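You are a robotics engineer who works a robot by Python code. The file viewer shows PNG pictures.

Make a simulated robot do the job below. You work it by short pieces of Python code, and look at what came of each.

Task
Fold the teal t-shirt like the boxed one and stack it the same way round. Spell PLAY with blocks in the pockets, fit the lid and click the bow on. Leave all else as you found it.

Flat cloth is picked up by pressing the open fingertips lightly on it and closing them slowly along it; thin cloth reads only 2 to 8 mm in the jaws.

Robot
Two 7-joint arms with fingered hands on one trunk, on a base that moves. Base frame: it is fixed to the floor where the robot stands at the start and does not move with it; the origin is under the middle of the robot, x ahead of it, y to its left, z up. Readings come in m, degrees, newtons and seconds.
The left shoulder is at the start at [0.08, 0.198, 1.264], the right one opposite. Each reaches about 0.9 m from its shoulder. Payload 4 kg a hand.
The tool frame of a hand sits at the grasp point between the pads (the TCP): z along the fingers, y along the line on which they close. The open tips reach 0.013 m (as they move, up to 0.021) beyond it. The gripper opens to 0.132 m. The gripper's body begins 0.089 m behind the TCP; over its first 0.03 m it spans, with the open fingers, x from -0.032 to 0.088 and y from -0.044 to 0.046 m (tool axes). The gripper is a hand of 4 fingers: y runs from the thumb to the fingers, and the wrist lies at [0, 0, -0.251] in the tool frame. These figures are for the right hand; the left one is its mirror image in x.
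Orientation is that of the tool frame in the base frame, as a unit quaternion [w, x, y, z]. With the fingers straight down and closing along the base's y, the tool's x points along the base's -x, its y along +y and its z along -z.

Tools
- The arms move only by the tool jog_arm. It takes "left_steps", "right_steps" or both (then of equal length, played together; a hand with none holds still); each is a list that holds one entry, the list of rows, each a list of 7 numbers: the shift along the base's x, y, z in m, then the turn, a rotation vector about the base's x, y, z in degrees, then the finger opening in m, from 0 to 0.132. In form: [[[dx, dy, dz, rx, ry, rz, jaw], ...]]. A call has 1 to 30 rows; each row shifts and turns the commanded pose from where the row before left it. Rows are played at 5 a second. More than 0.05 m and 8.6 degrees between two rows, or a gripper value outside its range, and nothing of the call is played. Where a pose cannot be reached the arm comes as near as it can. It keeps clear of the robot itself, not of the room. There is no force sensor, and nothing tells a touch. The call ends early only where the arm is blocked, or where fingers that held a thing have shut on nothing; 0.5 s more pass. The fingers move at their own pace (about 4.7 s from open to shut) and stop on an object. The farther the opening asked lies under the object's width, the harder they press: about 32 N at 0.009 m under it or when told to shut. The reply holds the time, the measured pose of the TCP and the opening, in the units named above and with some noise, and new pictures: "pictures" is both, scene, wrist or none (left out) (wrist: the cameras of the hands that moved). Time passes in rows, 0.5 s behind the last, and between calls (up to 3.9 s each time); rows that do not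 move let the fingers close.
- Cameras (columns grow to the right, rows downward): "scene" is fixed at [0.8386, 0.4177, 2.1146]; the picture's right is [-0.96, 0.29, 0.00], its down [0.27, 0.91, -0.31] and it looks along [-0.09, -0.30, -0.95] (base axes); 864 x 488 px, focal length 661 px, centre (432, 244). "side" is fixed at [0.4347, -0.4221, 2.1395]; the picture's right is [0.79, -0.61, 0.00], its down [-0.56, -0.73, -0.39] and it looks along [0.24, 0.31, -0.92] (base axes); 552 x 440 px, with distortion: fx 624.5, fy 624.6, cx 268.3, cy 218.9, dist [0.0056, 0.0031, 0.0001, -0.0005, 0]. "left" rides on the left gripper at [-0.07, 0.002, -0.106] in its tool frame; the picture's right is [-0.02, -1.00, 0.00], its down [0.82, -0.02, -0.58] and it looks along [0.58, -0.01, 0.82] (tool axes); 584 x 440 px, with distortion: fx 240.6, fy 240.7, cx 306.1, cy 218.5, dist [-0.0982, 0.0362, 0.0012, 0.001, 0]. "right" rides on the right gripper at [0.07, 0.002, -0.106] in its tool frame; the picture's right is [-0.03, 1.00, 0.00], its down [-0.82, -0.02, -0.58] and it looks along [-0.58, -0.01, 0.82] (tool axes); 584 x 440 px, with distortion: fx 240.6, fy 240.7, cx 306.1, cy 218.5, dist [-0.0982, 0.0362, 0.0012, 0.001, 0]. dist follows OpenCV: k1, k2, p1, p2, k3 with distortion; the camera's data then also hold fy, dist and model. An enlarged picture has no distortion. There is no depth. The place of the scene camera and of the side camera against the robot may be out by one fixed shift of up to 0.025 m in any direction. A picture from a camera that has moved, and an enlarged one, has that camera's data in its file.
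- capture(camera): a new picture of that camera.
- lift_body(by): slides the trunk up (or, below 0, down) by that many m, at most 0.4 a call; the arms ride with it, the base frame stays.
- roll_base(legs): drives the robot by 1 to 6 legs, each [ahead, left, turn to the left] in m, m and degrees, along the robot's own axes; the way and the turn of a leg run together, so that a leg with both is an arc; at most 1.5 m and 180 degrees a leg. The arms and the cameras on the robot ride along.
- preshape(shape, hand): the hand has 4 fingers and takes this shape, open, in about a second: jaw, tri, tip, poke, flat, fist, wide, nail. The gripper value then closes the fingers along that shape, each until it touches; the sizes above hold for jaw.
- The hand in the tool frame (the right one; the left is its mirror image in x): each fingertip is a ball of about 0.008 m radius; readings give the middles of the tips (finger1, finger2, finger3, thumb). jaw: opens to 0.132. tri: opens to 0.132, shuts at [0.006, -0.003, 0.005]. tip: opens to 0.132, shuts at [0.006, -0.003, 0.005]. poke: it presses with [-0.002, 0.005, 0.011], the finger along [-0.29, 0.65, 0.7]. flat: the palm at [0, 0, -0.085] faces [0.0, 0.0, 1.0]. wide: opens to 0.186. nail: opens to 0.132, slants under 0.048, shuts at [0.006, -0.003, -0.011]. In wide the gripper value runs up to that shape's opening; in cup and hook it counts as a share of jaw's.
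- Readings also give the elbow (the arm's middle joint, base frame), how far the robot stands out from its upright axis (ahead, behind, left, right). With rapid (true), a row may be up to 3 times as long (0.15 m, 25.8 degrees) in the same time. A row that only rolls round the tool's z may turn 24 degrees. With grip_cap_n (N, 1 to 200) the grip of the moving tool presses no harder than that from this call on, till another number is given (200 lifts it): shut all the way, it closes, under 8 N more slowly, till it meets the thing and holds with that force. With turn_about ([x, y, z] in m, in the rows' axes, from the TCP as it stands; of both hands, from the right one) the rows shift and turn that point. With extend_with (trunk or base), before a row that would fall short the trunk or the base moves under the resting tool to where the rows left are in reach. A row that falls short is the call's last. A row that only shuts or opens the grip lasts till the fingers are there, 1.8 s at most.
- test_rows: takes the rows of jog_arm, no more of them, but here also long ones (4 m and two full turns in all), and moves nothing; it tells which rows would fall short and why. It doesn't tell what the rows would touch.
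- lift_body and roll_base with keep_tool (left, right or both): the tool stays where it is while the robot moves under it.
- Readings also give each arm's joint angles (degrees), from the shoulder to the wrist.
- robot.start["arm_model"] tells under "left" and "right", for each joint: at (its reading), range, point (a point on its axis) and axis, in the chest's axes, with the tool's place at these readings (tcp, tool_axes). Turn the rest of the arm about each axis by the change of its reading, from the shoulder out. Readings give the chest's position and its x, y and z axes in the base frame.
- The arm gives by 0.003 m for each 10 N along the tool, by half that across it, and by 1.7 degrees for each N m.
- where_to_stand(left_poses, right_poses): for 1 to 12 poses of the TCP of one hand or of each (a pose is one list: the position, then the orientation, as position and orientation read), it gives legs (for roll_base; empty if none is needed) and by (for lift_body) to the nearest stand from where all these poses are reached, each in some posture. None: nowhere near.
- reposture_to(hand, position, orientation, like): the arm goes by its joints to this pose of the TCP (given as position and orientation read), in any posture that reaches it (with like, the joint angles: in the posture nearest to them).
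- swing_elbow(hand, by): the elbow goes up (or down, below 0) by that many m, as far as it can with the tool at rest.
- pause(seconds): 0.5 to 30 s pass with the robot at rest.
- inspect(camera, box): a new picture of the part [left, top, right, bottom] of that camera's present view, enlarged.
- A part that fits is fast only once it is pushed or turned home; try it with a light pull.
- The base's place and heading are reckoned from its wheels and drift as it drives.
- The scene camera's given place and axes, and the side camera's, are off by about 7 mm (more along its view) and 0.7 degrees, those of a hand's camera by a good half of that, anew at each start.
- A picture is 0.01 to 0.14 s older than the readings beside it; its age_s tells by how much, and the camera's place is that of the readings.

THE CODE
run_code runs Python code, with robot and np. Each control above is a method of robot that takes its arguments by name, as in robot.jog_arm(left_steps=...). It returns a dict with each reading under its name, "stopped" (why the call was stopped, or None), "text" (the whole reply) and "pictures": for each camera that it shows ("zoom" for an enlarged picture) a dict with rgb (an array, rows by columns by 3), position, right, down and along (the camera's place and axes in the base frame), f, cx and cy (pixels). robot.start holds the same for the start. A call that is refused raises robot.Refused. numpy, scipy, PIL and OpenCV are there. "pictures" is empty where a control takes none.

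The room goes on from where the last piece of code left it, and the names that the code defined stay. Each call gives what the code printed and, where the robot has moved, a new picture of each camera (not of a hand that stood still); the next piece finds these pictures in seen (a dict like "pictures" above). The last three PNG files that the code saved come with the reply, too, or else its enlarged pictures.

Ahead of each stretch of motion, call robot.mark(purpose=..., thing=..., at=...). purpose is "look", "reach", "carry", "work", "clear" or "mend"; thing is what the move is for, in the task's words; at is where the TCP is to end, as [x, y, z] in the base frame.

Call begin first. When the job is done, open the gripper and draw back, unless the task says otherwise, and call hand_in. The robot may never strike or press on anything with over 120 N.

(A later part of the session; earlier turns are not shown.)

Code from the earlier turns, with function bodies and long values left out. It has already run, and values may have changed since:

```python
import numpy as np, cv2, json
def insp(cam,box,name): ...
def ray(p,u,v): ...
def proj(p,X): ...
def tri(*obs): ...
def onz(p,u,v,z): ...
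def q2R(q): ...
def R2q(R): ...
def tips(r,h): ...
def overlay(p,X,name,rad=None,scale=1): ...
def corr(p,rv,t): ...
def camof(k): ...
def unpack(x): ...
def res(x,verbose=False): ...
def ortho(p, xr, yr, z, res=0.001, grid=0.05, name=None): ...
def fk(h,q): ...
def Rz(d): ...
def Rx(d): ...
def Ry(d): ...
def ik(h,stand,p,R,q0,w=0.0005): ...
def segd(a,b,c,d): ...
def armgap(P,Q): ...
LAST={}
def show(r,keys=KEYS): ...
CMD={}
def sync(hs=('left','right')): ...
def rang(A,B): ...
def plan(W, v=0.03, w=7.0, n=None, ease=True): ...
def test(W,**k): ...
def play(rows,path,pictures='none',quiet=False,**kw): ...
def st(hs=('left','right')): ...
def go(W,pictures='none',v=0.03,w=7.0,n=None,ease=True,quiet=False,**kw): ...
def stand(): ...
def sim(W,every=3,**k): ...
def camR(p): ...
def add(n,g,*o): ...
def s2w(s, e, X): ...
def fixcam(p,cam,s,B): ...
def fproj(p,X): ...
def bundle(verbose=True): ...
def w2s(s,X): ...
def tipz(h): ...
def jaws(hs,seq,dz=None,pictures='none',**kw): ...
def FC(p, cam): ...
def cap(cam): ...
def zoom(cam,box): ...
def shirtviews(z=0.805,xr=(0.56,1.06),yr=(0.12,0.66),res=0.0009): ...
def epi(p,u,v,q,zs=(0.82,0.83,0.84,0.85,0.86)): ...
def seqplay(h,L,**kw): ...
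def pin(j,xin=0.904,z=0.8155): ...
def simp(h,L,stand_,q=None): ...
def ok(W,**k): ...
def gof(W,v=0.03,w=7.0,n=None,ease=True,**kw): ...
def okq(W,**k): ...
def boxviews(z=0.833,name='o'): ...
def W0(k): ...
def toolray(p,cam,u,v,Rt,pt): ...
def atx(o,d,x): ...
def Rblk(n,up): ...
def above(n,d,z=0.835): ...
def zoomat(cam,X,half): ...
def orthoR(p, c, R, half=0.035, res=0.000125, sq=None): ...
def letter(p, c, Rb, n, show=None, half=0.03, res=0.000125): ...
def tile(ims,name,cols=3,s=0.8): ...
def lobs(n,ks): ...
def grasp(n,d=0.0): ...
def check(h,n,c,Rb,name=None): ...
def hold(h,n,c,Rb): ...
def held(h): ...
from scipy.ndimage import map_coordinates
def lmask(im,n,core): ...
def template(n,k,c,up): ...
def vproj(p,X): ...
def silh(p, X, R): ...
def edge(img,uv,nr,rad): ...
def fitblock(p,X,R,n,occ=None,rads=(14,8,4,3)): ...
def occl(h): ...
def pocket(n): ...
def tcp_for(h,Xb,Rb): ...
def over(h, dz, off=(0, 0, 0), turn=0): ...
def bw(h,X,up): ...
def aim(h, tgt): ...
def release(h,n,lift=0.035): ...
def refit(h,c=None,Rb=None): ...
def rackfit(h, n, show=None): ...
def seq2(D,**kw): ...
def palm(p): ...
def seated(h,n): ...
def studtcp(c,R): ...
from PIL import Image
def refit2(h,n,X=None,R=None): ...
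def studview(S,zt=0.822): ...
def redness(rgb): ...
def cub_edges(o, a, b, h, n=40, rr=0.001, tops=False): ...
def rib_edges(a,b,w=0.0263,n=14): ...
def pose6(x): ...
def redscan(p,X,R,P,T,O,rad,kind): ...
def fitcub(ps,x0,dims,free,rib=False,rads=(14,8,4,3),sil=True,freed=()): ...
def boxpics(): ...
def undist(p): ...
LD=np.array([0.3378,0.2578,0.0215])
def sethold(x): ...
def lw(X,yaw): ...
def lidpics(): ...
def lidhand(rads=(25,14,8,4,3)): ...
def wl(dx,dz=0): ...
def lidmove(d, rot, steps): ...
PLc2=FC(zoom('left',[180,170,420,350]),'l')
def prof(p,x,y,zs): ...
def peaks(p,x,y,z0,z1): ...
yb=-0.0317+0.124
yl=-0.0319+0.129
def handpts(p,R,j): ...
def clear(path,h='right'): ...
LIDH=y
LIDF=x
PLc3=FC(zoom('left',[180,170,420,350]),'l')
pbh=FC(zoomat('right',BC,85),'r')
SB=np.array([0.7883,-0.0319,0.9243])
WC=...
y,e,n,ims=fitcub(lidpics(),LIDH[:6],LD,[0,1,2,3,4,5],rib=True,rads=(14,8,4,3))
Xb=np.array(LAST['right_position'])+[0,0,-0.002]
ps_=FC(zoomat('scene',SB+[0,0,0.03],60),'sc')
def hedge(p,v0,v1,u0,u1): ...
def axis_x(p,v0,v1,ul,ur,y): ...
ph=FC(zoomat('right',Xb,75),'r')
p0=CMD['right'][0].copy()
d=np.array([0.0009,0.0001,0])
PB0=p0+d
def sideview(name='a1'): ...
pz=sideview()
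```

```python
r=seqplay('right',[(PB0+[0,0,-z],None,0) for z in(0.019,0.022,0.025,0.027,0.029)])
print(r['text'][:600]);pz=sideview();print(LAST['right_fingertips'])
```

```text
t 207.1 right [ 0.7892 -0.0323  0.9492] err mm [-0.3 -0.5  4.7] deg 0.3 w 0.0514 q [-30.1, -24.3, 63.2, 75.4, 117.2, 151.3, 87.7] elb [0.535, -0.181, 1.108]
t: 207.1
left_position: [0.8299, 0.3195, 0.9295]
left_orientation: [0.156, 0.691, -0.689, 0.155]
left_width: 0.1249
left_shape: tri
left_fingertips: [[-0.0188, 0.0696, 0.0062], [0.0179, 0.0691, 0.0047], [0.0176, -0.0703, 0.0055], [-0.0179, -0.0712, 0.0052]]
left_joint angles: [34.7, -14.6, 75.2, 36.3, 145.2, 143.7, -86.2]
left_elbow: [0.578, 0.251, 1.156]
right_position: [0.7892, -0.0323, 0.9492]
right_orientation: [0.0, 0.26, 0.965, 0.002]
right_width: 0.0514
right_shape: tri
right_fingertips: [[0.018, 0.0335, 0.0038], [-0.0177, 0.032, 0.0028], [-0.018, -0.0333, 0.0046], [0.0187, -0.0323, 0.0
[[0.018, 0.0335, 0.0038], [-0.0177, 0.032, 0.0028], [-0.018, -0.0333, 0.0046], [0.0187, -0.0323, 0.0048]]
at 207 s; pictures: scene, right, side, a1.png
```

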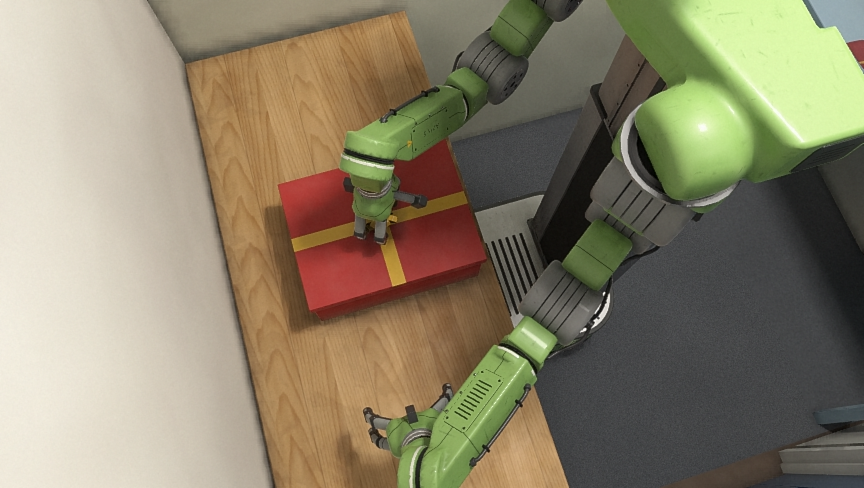

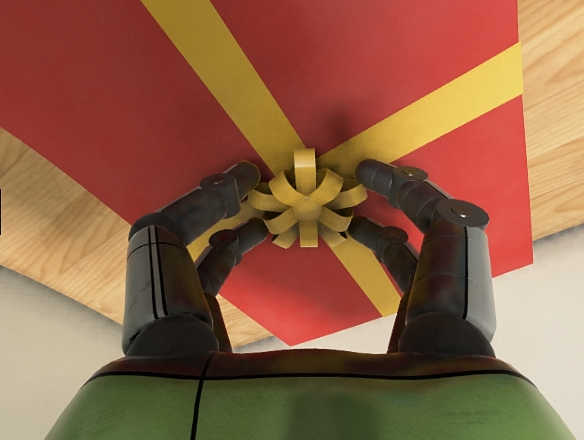

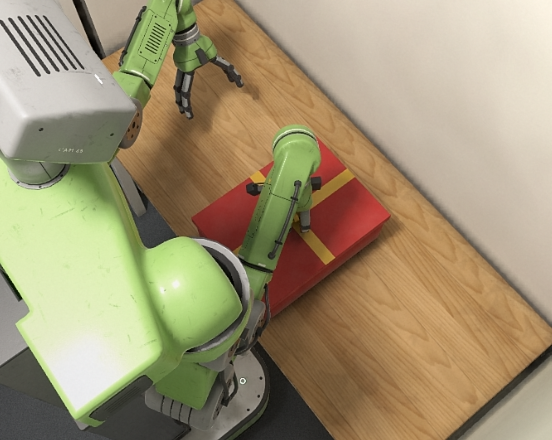

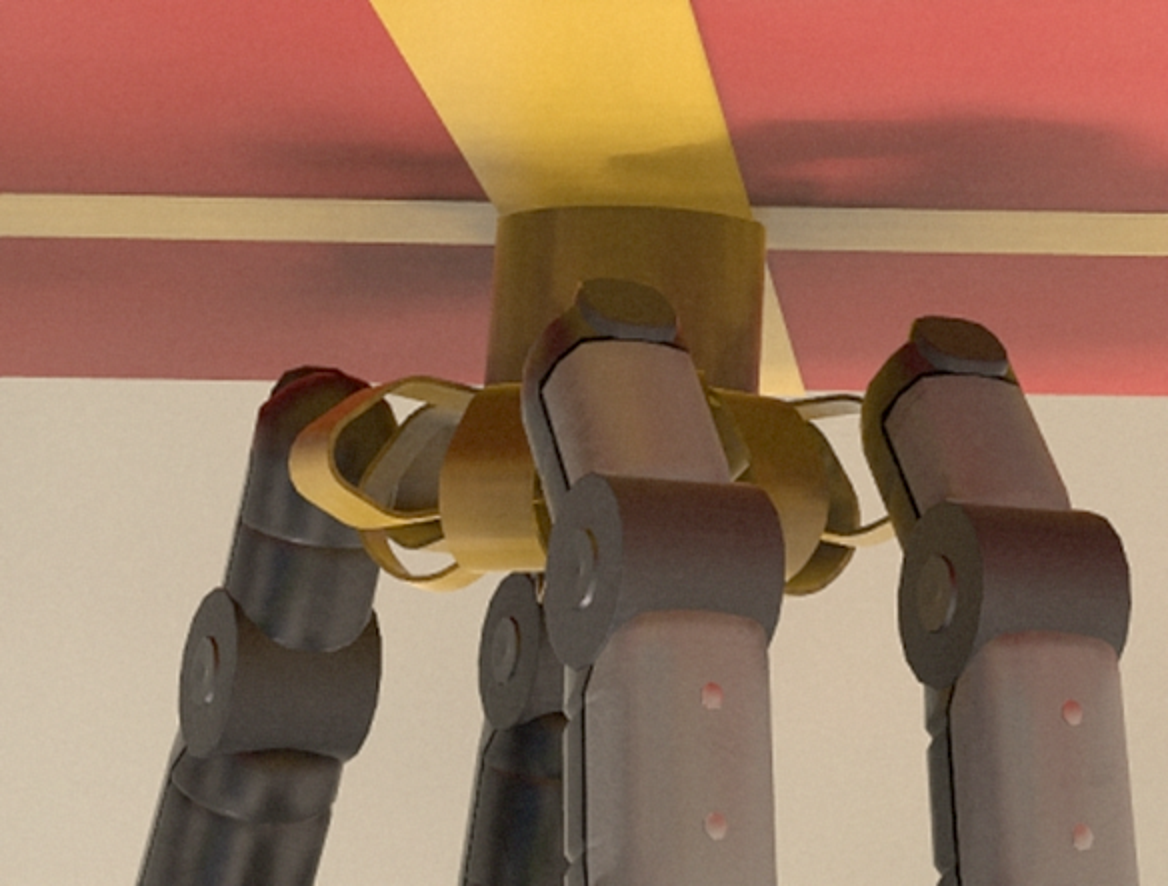

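```python
print(r['text'][600:])
PZ0=pz;PL0=FC(zoom('left',[180,170,420,350]),'l')
r=seqplay('right',[(PB0+[0,0,-z],None,0) for z in(0.0255,0.0225,0.0205,0.019)])
pz=sideview();print(LAST['right_fingertips'])
PL1=FC(zoom('left',[180,170,420,350]),'l')
for p in(PL0,PL1):
    for x in(0.72,0.92): print(x,[(float(a),b) for a,b,c in peaks(p,x,yl,0.895,0.932) if b>20],[(float(a),b) for a,b,c in peaks(p,x,yb,0.79,0.81) if b>20])
```

```text
048]]
right_joint angles: [-30.1, -24.3, 63.2, 75.4, 117.2, 151.3, 87.7]
right_elbow: [0.535, -0.181, 1.108]
right joints allow a turn about the tool's z of: [90.0, -270.0]
trunk travel left (down, up): [-0.777, 0.063]
robot x, y, heading: [0.399, -0.0179, 0.5]
stands out: [0.51, 0.28, 0.5, 0.31]
chest position: [0.3996, -0.0162, 1.3691]
chest axes: [[1.0, 0.0038, -0.0004], [-0.0038, 1.0, -0.0004], [0.0004, 0.0004, 1.0]]
t 208.4 right [ 0.7888 -0.0327  0.9545] err mm [-0.7 -0.9  0. ] deg 0.3 w 0.0514 q [-30.1, -25.4, 65.1, 74.4, 117.3, 151.2, 87.8] elb [0.534, -0.182, 1.115]
[[0.0183, 0.0345, 0.0044], [-0.0185, 0.0311, 0.0046], [-0.018, -0.0323, 0.0051], [0.0187, -0.0323, 0.0048]]
0.72 [(0.9012, 42), (0.9184, 23), (0.9192, 36), (0.9225, 67)] [(0.7993, 29)]
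0.92 [(0.9014, 50), (0.919, 22), (0.9228, 50)] [(0.7996, 36)]
0.72 [(0.905, 42), (0.922, 27), (0.9227, 34), (0.9261, 69)] [(0.7993, 34)]
0.92 [(0.9048, 52), (0.9226, 23), (0.9261, 52)] [(0.7997, 48)]
at 208 s; pictures: scene, right, side, a1.png
```

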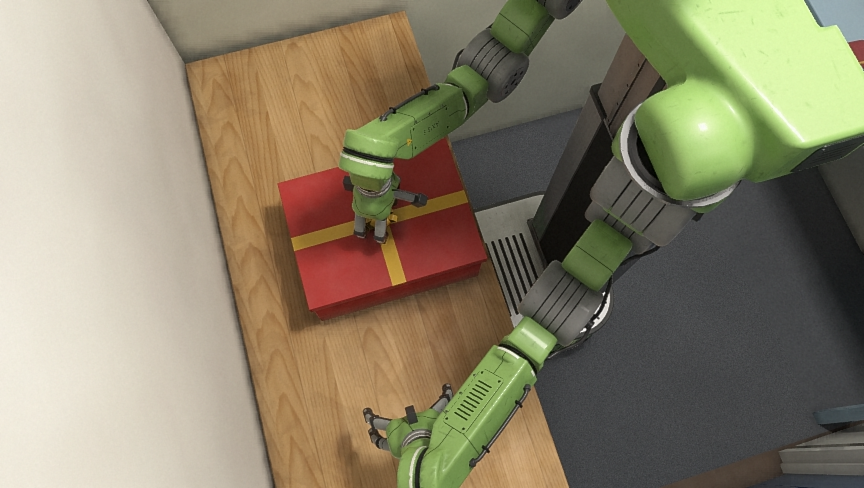

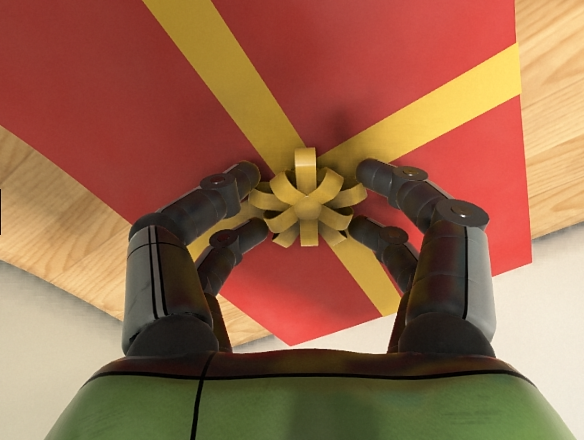

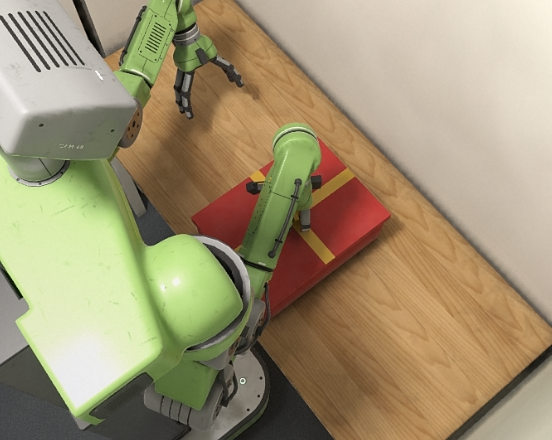

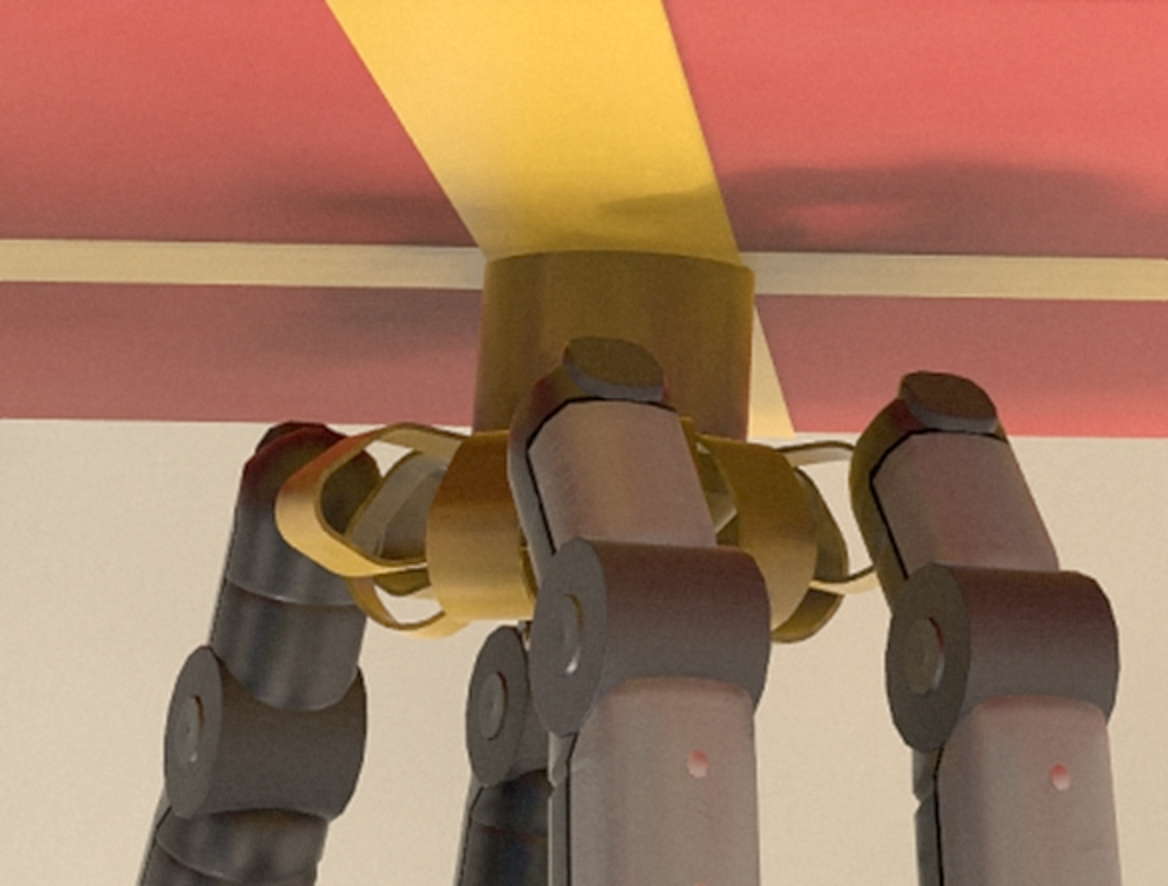

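```python
def xedge(p,y,z,x0,x1):
    xs=np.arange(x0,x1,0.00005);out=[]
    for zz in np.linspace(z-0.004,z+0.004,17):
        uv=vproj(p,np.c_[xs,y+0*xs,zz+0*xs]);out.append(np.stack([map_coordinates(p['rgb'][...,c].astype(float),[uv[:,1],uv[:,0]],order=1) for c in range(3)],-1))
    V=np.mean(out,0)[:,1];a,b=V[:10].mean(),V[-10:].mean();return round(float(xs[np.argmax((V-a)/(b-a)>0.5)]),5)
for nm,p,dz in(('1st press',PLc2,0),('released',PLc3,0),('bow pressed',PL0,0),('pulled',PL1,0.0035)):
    a=xedge(p,yl,0.912+dz,0.954,0.964);b=xedge(p,yb,0.83,0.948,0.958);print(nm,a,b,round((a-b)*1000,2))
x,e,n,ims=fitcub(boxpics(),LIDF[:6]+[0,0,0.0035,0,0,0],LD,[0,1,2,3,4,5],rib=True);print('fixed',x[:6],e,n,LIDF[:6])
```

```text
1st press 0.95805 0.95275 5.3
released 0.9574 0.9525 4.9
bow pressed 0.9581 0.9528 5.3
pulled 0.9576 0.9528 4.8
fixed [ 0.7893 -0.0312  0.9298 -0.2886  0.1938  0.3851] 0.18496274647830363 262 [ 0.7895 -0.0312  0.9256  0.1732  0.098   0.4391]
at 208 s; pictures: 618_zoom.png, 619_zoom.png
```

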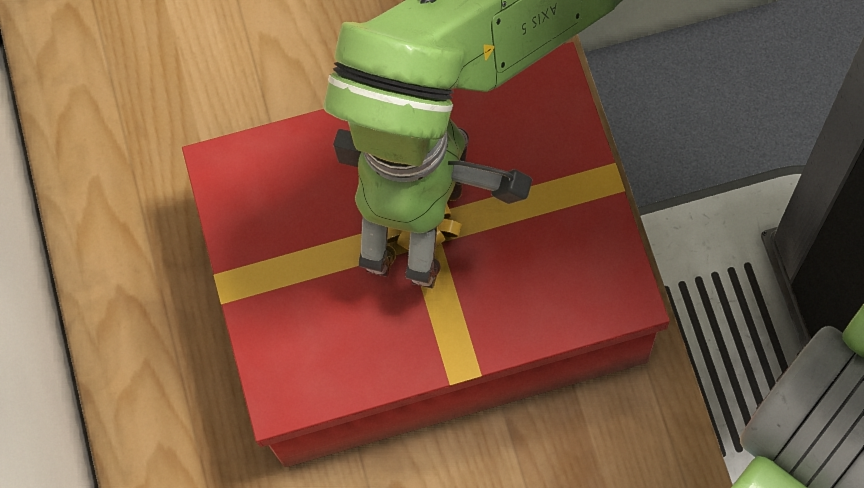

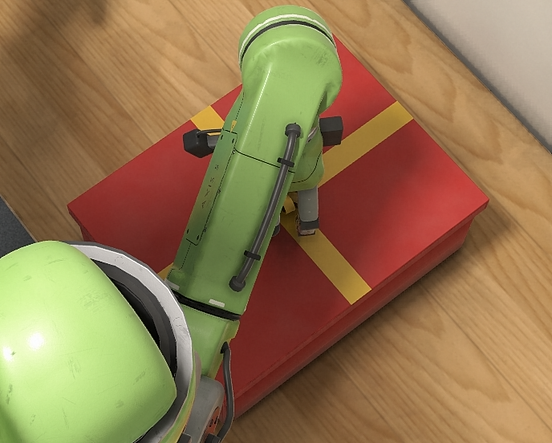

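```python
robot.mark(purpose='work',thing='lid',at=(PB0+[0,0,-0.023]).round(3).tolist())
r=seqplay('right',[(PB0+[-0.0002,0.0003,-z],None,0) for z in(0.022,0.026,0.030,0.033)],grip_cap_n=18)
print(LAST['right_fingertips'])
pz=sideview()
PL2=FC(zoom('left',[180,170,420,350]),'l')
for x in(0.72,0.92): print(x,[(float(a),b) for a,b,c in peaks(PL2,x,yl,0.895,0.932) if b>20],[(float(a),b) for a,b,c in peaks(PL2,x,yb,0.79,0.81) if b>20])
x,e,n,ims=fitcub(boxpics(),LIDF[:6],LD,[0,1,2,3,4,5],rib=True);print('fixed',x[:6],e,n,LIDF[:6])
```

```text
t 209.7 right [ 0.7891 -0.0324  0.9397] err mm [-0.2 -0.9 -0.8] deg 0.6 w 0.0388 q [-30.1, -23.8, 61.3, 75.0, 119.2, 149.0, 89.6] elb [0.534, -0.182, 1.108]
[[0.0174, 0.019, 0.0008], [-0.0182, 0.0187, 0.001], [-0.0177, -0.0179, 0.0005], [0.018, -0.0238, 0.0035]]
0.72 [(0.9083, 41), (0.9256, 26), (0.9265, 31), (0.9298, 57)] []
0.92 [(0.9118, 42), (0.93, 25)] [(0.7954, 21), (0.7991, 26)]
fixed [ 0.7925 -0.0284  0.9313  1.4831 -0.8026  0.2162] 0.2017761459778204 259 [ 0.7895 -0.0312  0.9256  0.1732  0.098   0.4391]
at 210 s; pictures: scene, right, side, a1.png
```

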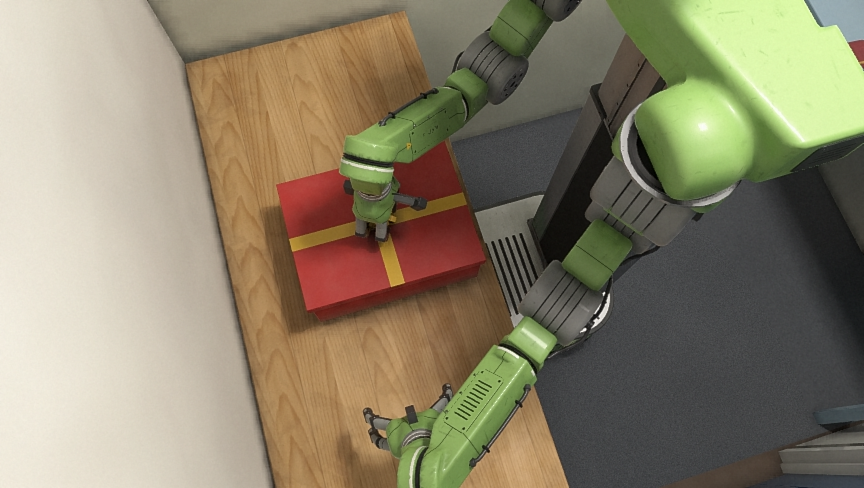

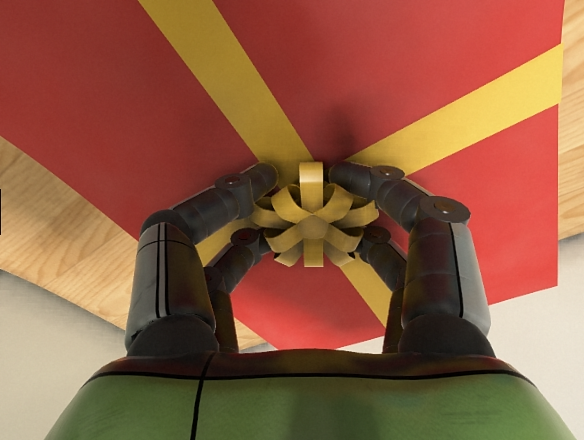

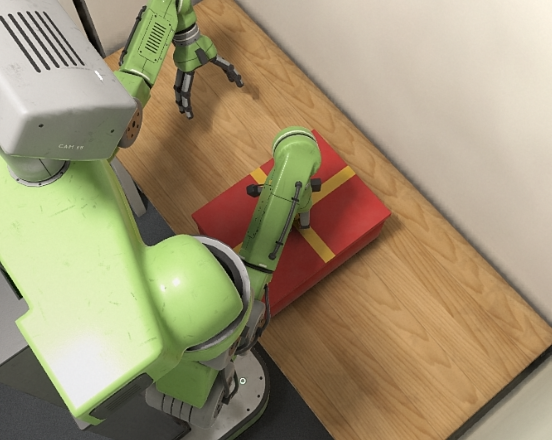

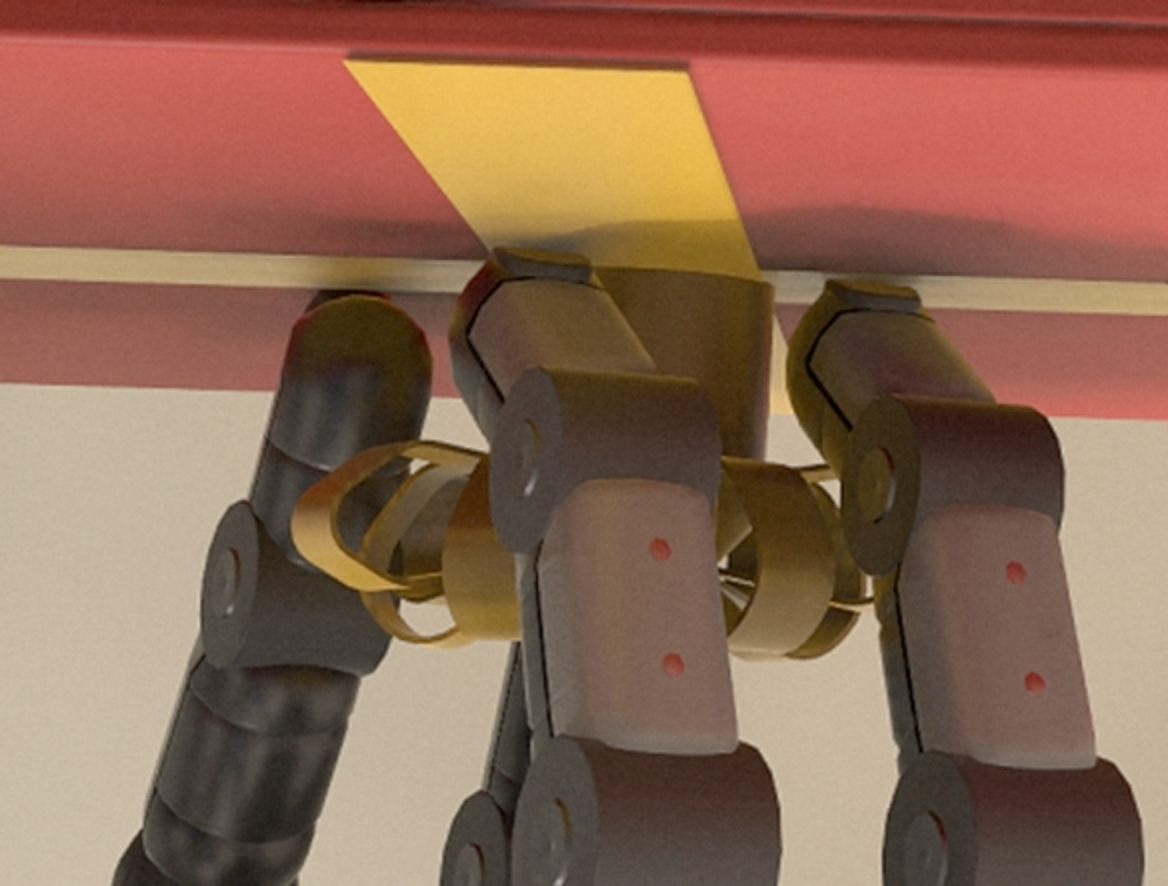

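```python
robot.mark(purpose='mend',thing='lid',at=CMD['right'][0].round(3).tolist())
r=jaws(('right',),[0.072])
print(LAST['right_fingertips'])
pz=sideview()
PL2=FC(zoom('left',[180,170,420,350]),'l');Image.fromarray(PL2['rgb']).save('a2.png')
def lidreport(p):
    for x in(0.72,0.92): print(x,[(float(a),b) for a,b,c in peaks(p,x,yl,0.895,0.932) if b>20],[(float(a),b) for a,b,c in peaks(p,x,yb,0.79,0.81) if b>20])
    print('far edges',xedge(p,yl,0.912,0.952,0.966),xedge(p,yb,0.83,0.946,0.960))
    x,e,n,ims=fitcub(boxpics(),LIDF[:6],LD,[0,1,2,3,4,5],rib=True);print('fixed',x[:6],e,n,LIDF[:6]);return x
x=lidreport(PL2)
```

```text
t 212.0 right [ 0.7892 -0.0321  0.9408] err mm [-0.1 -0.6  0.3] deg 0.3 w 0.0724 q [-30.1, -24.0, 61.0, 75.9, 119.6, 148.4, 90.1] elb [0.533, -0.183, 1.107]
[[0.0184, 0.0443, 0.0063], [-0.0184, 0.0444, 0.0051], [-0.018, -0.0444, 0.0045], [0.0195, -0.0437, 0.005]]
0.72 [(0.8997, 48), (0.9169, 23), (0.9179, 28), (0.9213, 61)] [(0.797, 21)]
0.92 [(0.8993, 52), (0.9176, 28), (0.9212, 50)] [(0.796, 29)]
far edges 0.9653 0.95795
fixed [ 0.7948 -0.0246  0.9256  0.054   0.1431  0.8609] 0.1896117218371875 261 [ 0.7895 -0.0312  0.9256  0.1732  0.098   0.4391]
at 212 s; pictures: scene, right, side, a1.png, a2.png
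```

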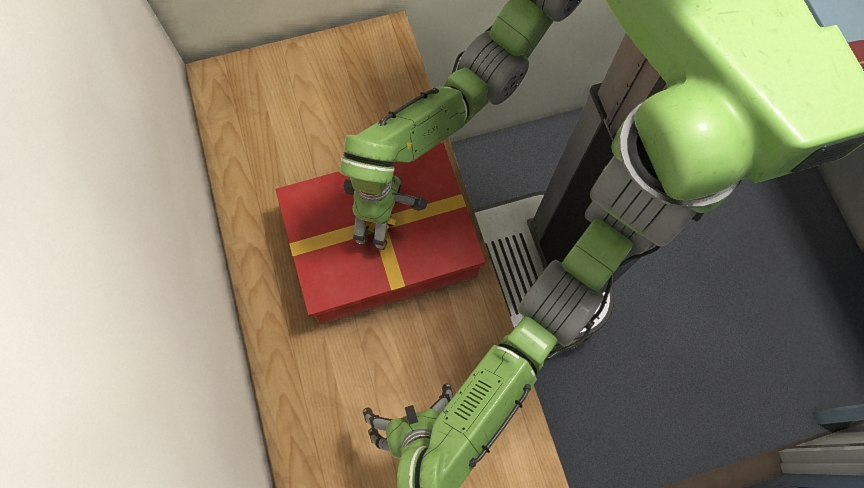

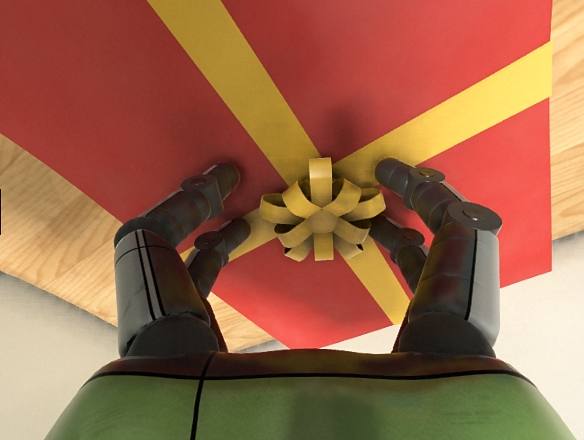

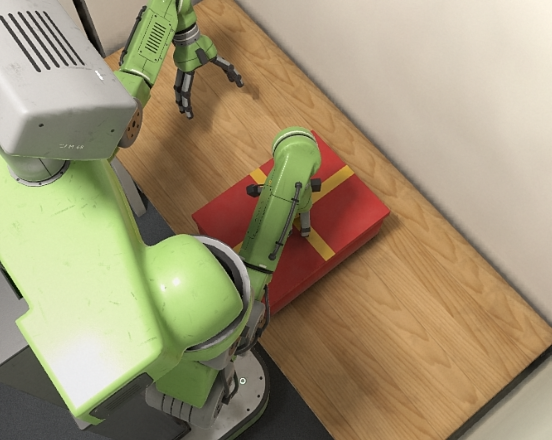

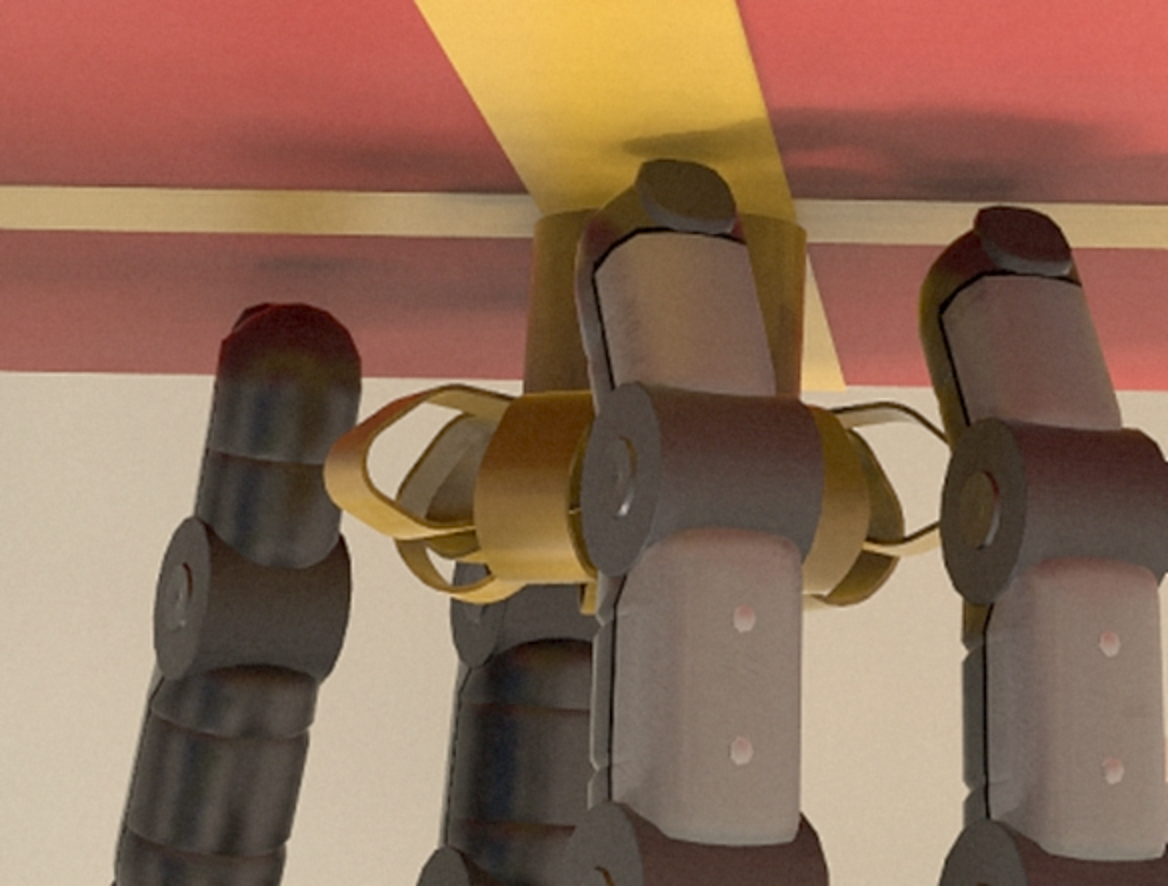

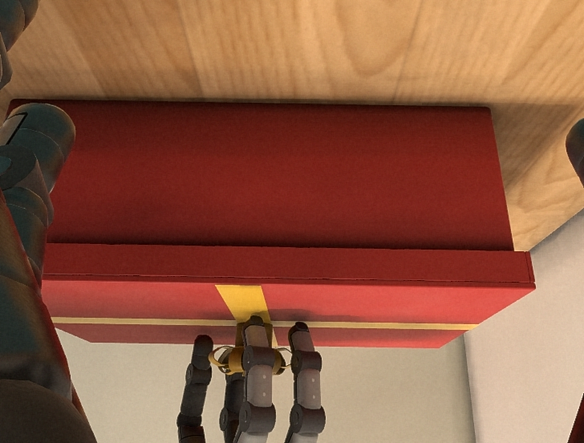

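```python
y,e,n,ims=fitcub(lidpics(),x[:6]+[-0.0013,-0.0008,-0.0013,0,0,0],LD,[0,1,2,3,4,5],rib=True,rads=(14,8,4,3));print('lid by hand',y[:6],e,n);LIDH=y;LIDF=x
SB=y[:3].copy()
p=FC(zoomat('left',SB+[0.001,0,0.008],16),'l');a=(255*(p['rgb']/255.)**0.7).astype(np.uint8)
Image.fromarray(a).save('a1.png')
c=cv2.resize((255*(PZ0['rgb'][55:200,215:410]/255.)**0.7).astype(np.uint8),(584,443),interpolation=cv2.INTER_CUBIC);Image.fromarray(c).save('a2.png')
ph=FC(zoomat('right',SB+[0,0,0.024],110),'r')
im=ortho(ph,(SB[0]-0.05,SB[0]+0.05),(SB[1]-0.05,SB[1]+0.05),SB[2]+0.025,res=0.00013,grid=0.01,name='a3')
```

```text
lid by hand [ 0.7935 -0.0254  0.9242  0.0614  0.1172  0.8469] 0.10812697185645465 158
at 212 s; pictures: a1.png, a2.png, a3.png
```

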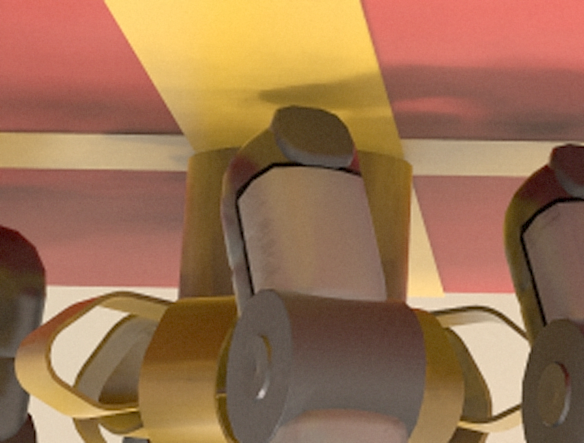

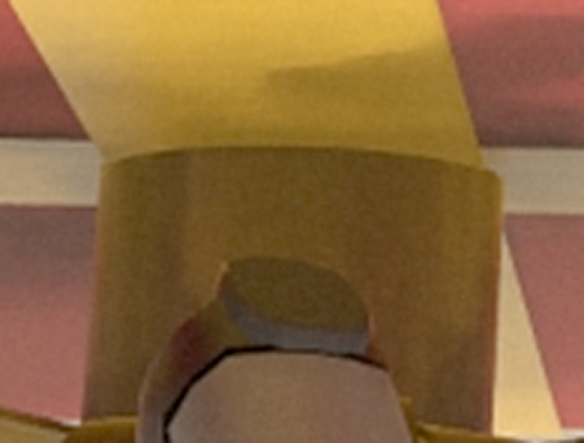

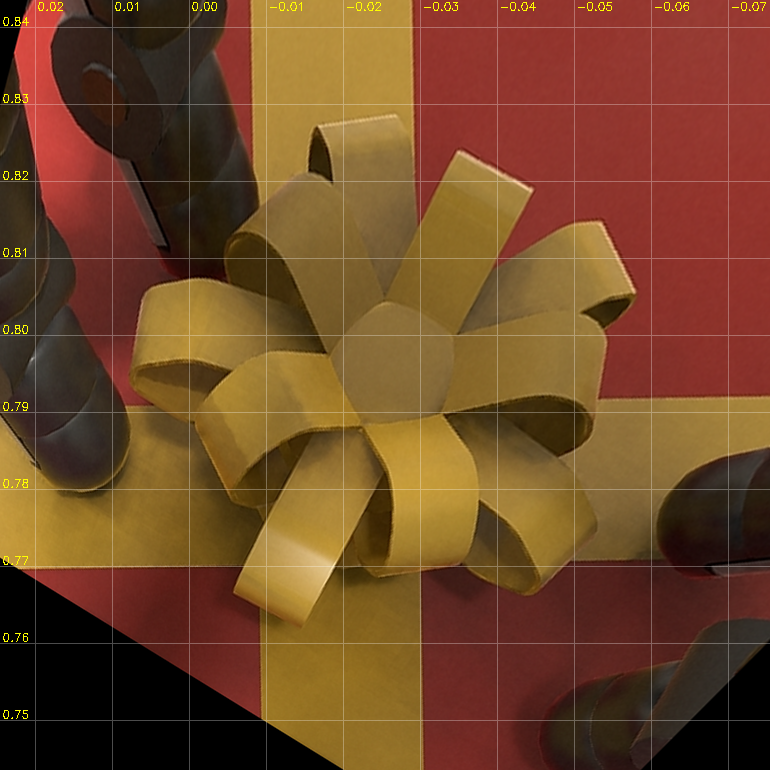

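```python
G2=np.array([0.7948,-0.0250,0.9538]);p0=CMD['right'][0].copy()
robot.mark(purpose='mend',thing='bow',at=G2.round(3).tolist())
r=seqplay('right',[([p0[0]*0.3+G2[0]*0.7,p0[1]*0.3+G2[1]*0.7,0.943],None,0.072),([G2[0],G2[1],0.949],None,0.069),(G2,None,0.066),(None,None,0.0)],grip_cap_n=14)
print(LAST['right_fingertips'])
def hubgap(name=None):
    p=FC(zoomat('left',SB+[0.001,0,0.008],20),'l');a=(255*(p['rgb']/255.)**0.7).astype(np.uint8)
    if name: Image.fromarray(a).save(name+'.png')
    return p
p=hubgap('a1');x=lidreport(FC(zoom('left',[180,170,420,350]),'l'))
```

```text
t 214.3 right [ 0.7946 -0.0257  0.9538] err mm [-0.2 -0.7  0. ] deg 0.3 w 0.0504 q [-30.6, -23.0, 63.7, 73.3, 117.4, 151.1, 88.4] elb [0.541, -0.177, 1.115]
[[0.018, 0.033, 0.0048], [-0.0185, 0.0321, 0.005], [-0.0185, -0.0325, 0.0048], [0.0184, -0.0325, 0.005]]
0.72 [(0.8997, 50), (0.9169, 25), (0.9178, 24), (0.9213, 64)] [(0.797, 22)]
0.92 [(0.8992, 53), (0.9175, 32), (0.9211, 50)] [(0.796, 32)]
far edges 0.96545 0.958
fixed [ 0.7949 -0.0245  0.9256  0.1412  0.1084  0.8644] 0.17965532510039706 260 [ 0.7948 -0.0246  0.9256  0.054   0.1431  0.8609]
at 214 s; pictures: scene, right, side, a1.png
```

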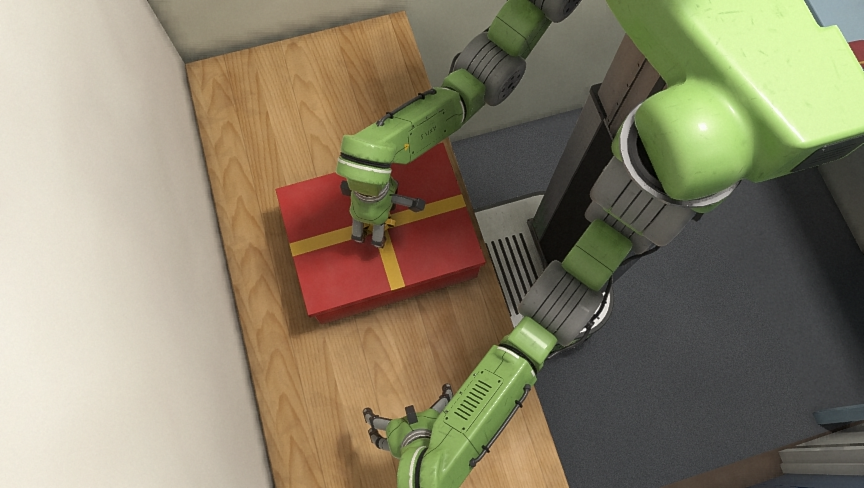

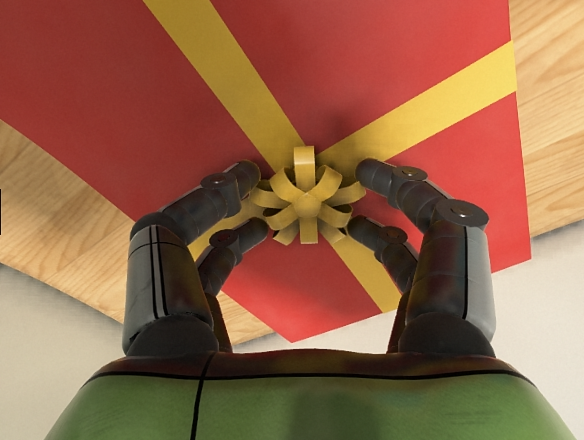

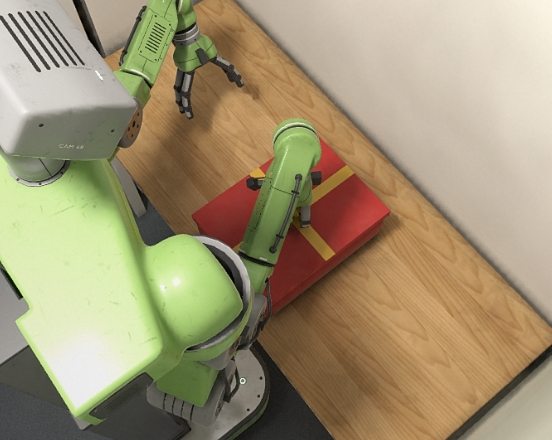

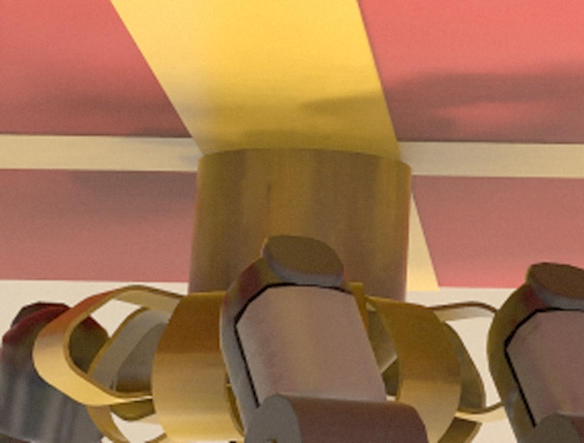

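```python
r=seqplay('right',[(G2+[0,0,0.0025],None,0)])
p=hubgap('a1');x=lidreport(FC(zoom('left',[180,170,420,350]),'l'))
```

```text
t 214.8 right [ 0.7945 -0.0254  0.9565] err mm [-0.3 -0.4  0.2] deg 0.3 w 0.0504 q [-30.6, -23.2, 64.4, 73.0, 116.9, 151.6, 87.9] elb [0.541, -0.177, 1.116]
0.72 [(0.8996, 49), (0.9168, 23), (0.9177, 26), (0.9212, 63)] []
0.92 [(0.8992, 53), (0.9175, 29), (0.9211, 51)] [(0.7959, 29)]
far edges 0.96545 0.958
fixed [ 0.7949 -0.0244  0.9256  0.1437  0.0952  0.8577] 0.18463034070098905 259 [ 0.7948 -0.0246  0.9256  0.054   0.1431  0.8609]
at 215 s; pictures: scene, side, a1.png
```

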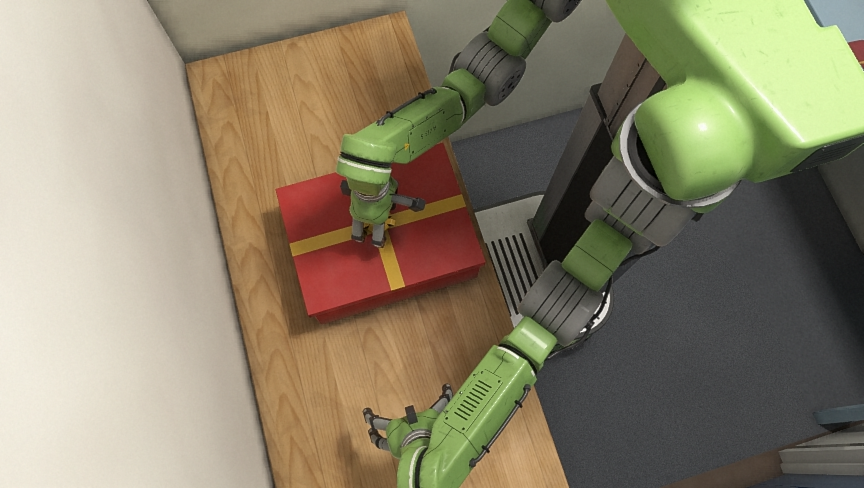

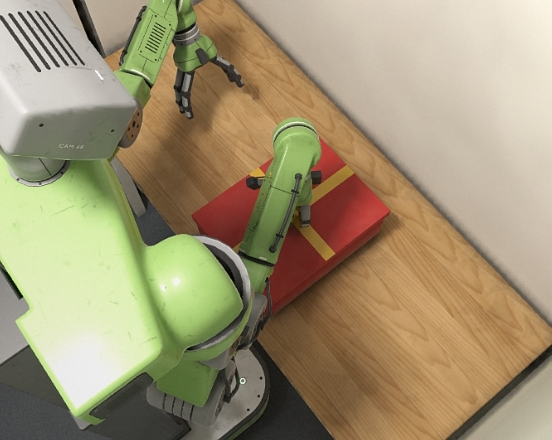

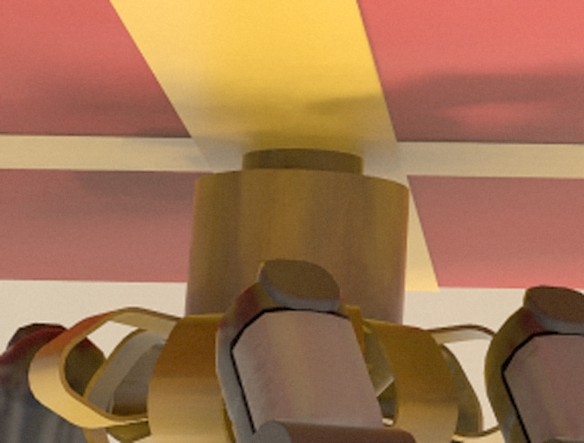

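```python
G3=G2+[0.0002,0,0]
def at(z): return ([G3[0],G3[1],z],None,0)
robot.mark(purpose='mend',thing='bow',at=[round(G3[0],3),round(G3[1],3),0.953])
r=seqplay('right',[at(0.962),at(0.969),at(0.9735)])
p=hubgap('a2')
print(LAST['right_fingertips'])
Image.fromarray(FC(zoomat('left',SB+[0,0,0.02],32),'l')['rgb']).save('a1.png')
```

```text
t 215.7 right [ 0.7949 -0.0253  0.9736] err mm [-0.1 -0.3  0.1] deg 0.3 w 0.0504 q [-30.6, -24.5, 69.4, 70.7, 113.9, 155.2, 84.9] elb [0.544, -0.176, 1.126]
[[0.018, 0.033, 0.0048], [-0.0185, 0.0321, 0.005], [-0.0185, -0.0325, 0.0048], [0.0184, -0.0325, 0.005]]
at 216 s; pictures: scene, right, side, a2.png, a1.png
```

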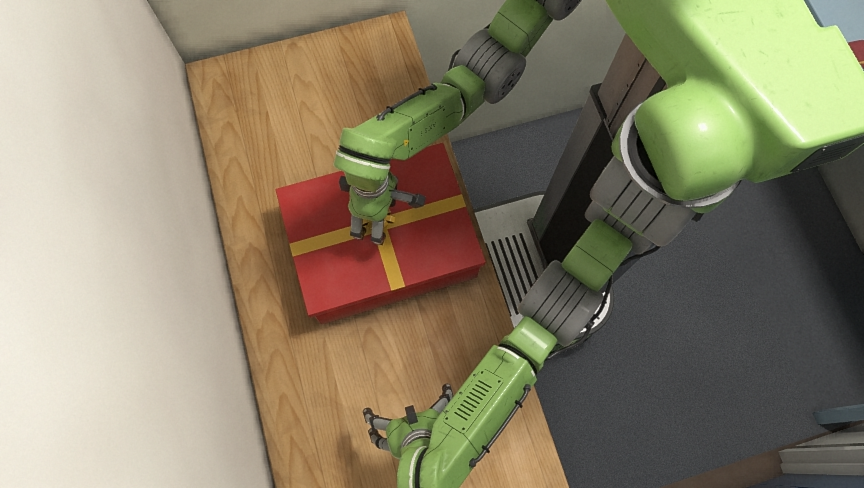

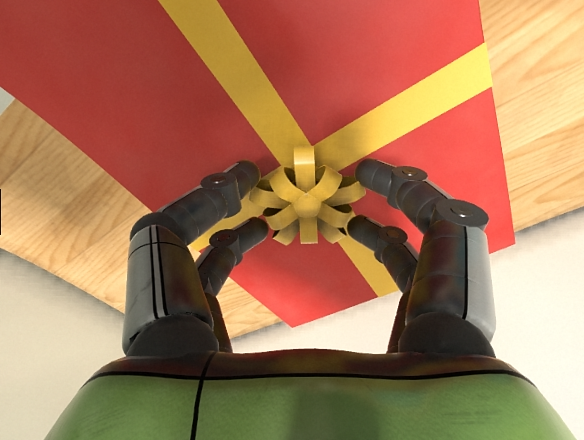

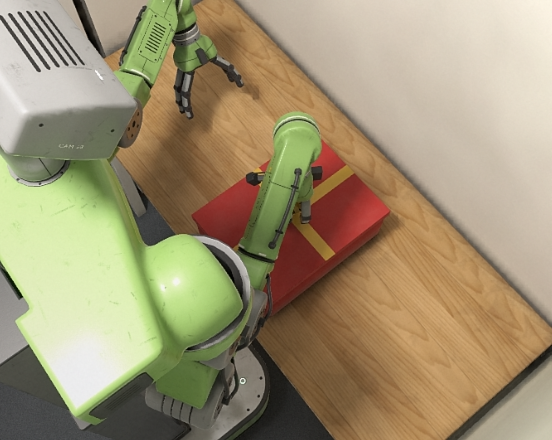

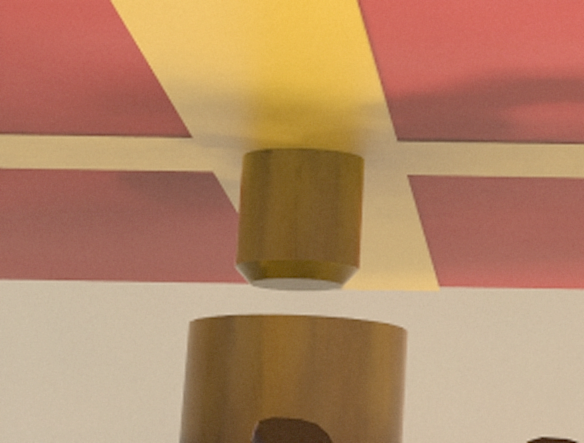

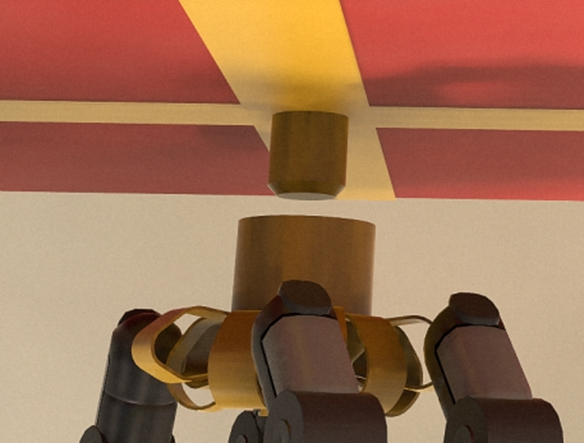

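```python
r=seqplay('right',[at(z) for z in(0.969,0.963,0.957,0.953,0.9505,0.9485,0.9468)])
print(LAST['right_fingertips'])
p=hubgap('a1');x=lidreport(FC(zoom('left',[180,170,420,350]),'l'))
```

```text
t 217.4 right [ 0.7947 -0.0255  0.9516] err mm [-0.3 -0.5  4.8] deg 0.2 w 0.0504 q [-30.6, -23.8, 65.4, 71.2, 120.0, 148.0, 90.9] elb [0.541, -0.178, 1.118]
[[0.018, 0.033, 0.0048], [-0.0185, 0.0321, 0.005], [-0.0185, -0.0325, 0.0048], [0.0184, -0.0325, 0.005]]
0.72 [(0.8995, 50), (0.9169, 23), (0.9178, 32), (0.9212, 67)] []
0.92 [(0.8992, 53), (0.9173, 30), (0.921, 49)] [(0.796, 33)]
far edges 0.9655 0.9579
fixed [ 0.7949 -0.0242  0.9255  0.1219  0.1016  0.8768] 0.16755033891792975 258 [ 0.7948 -0.0246  0.9256  0.054   0.1431  0.8609]
at 217 s; pictures: scene, right, side, a1.png
```

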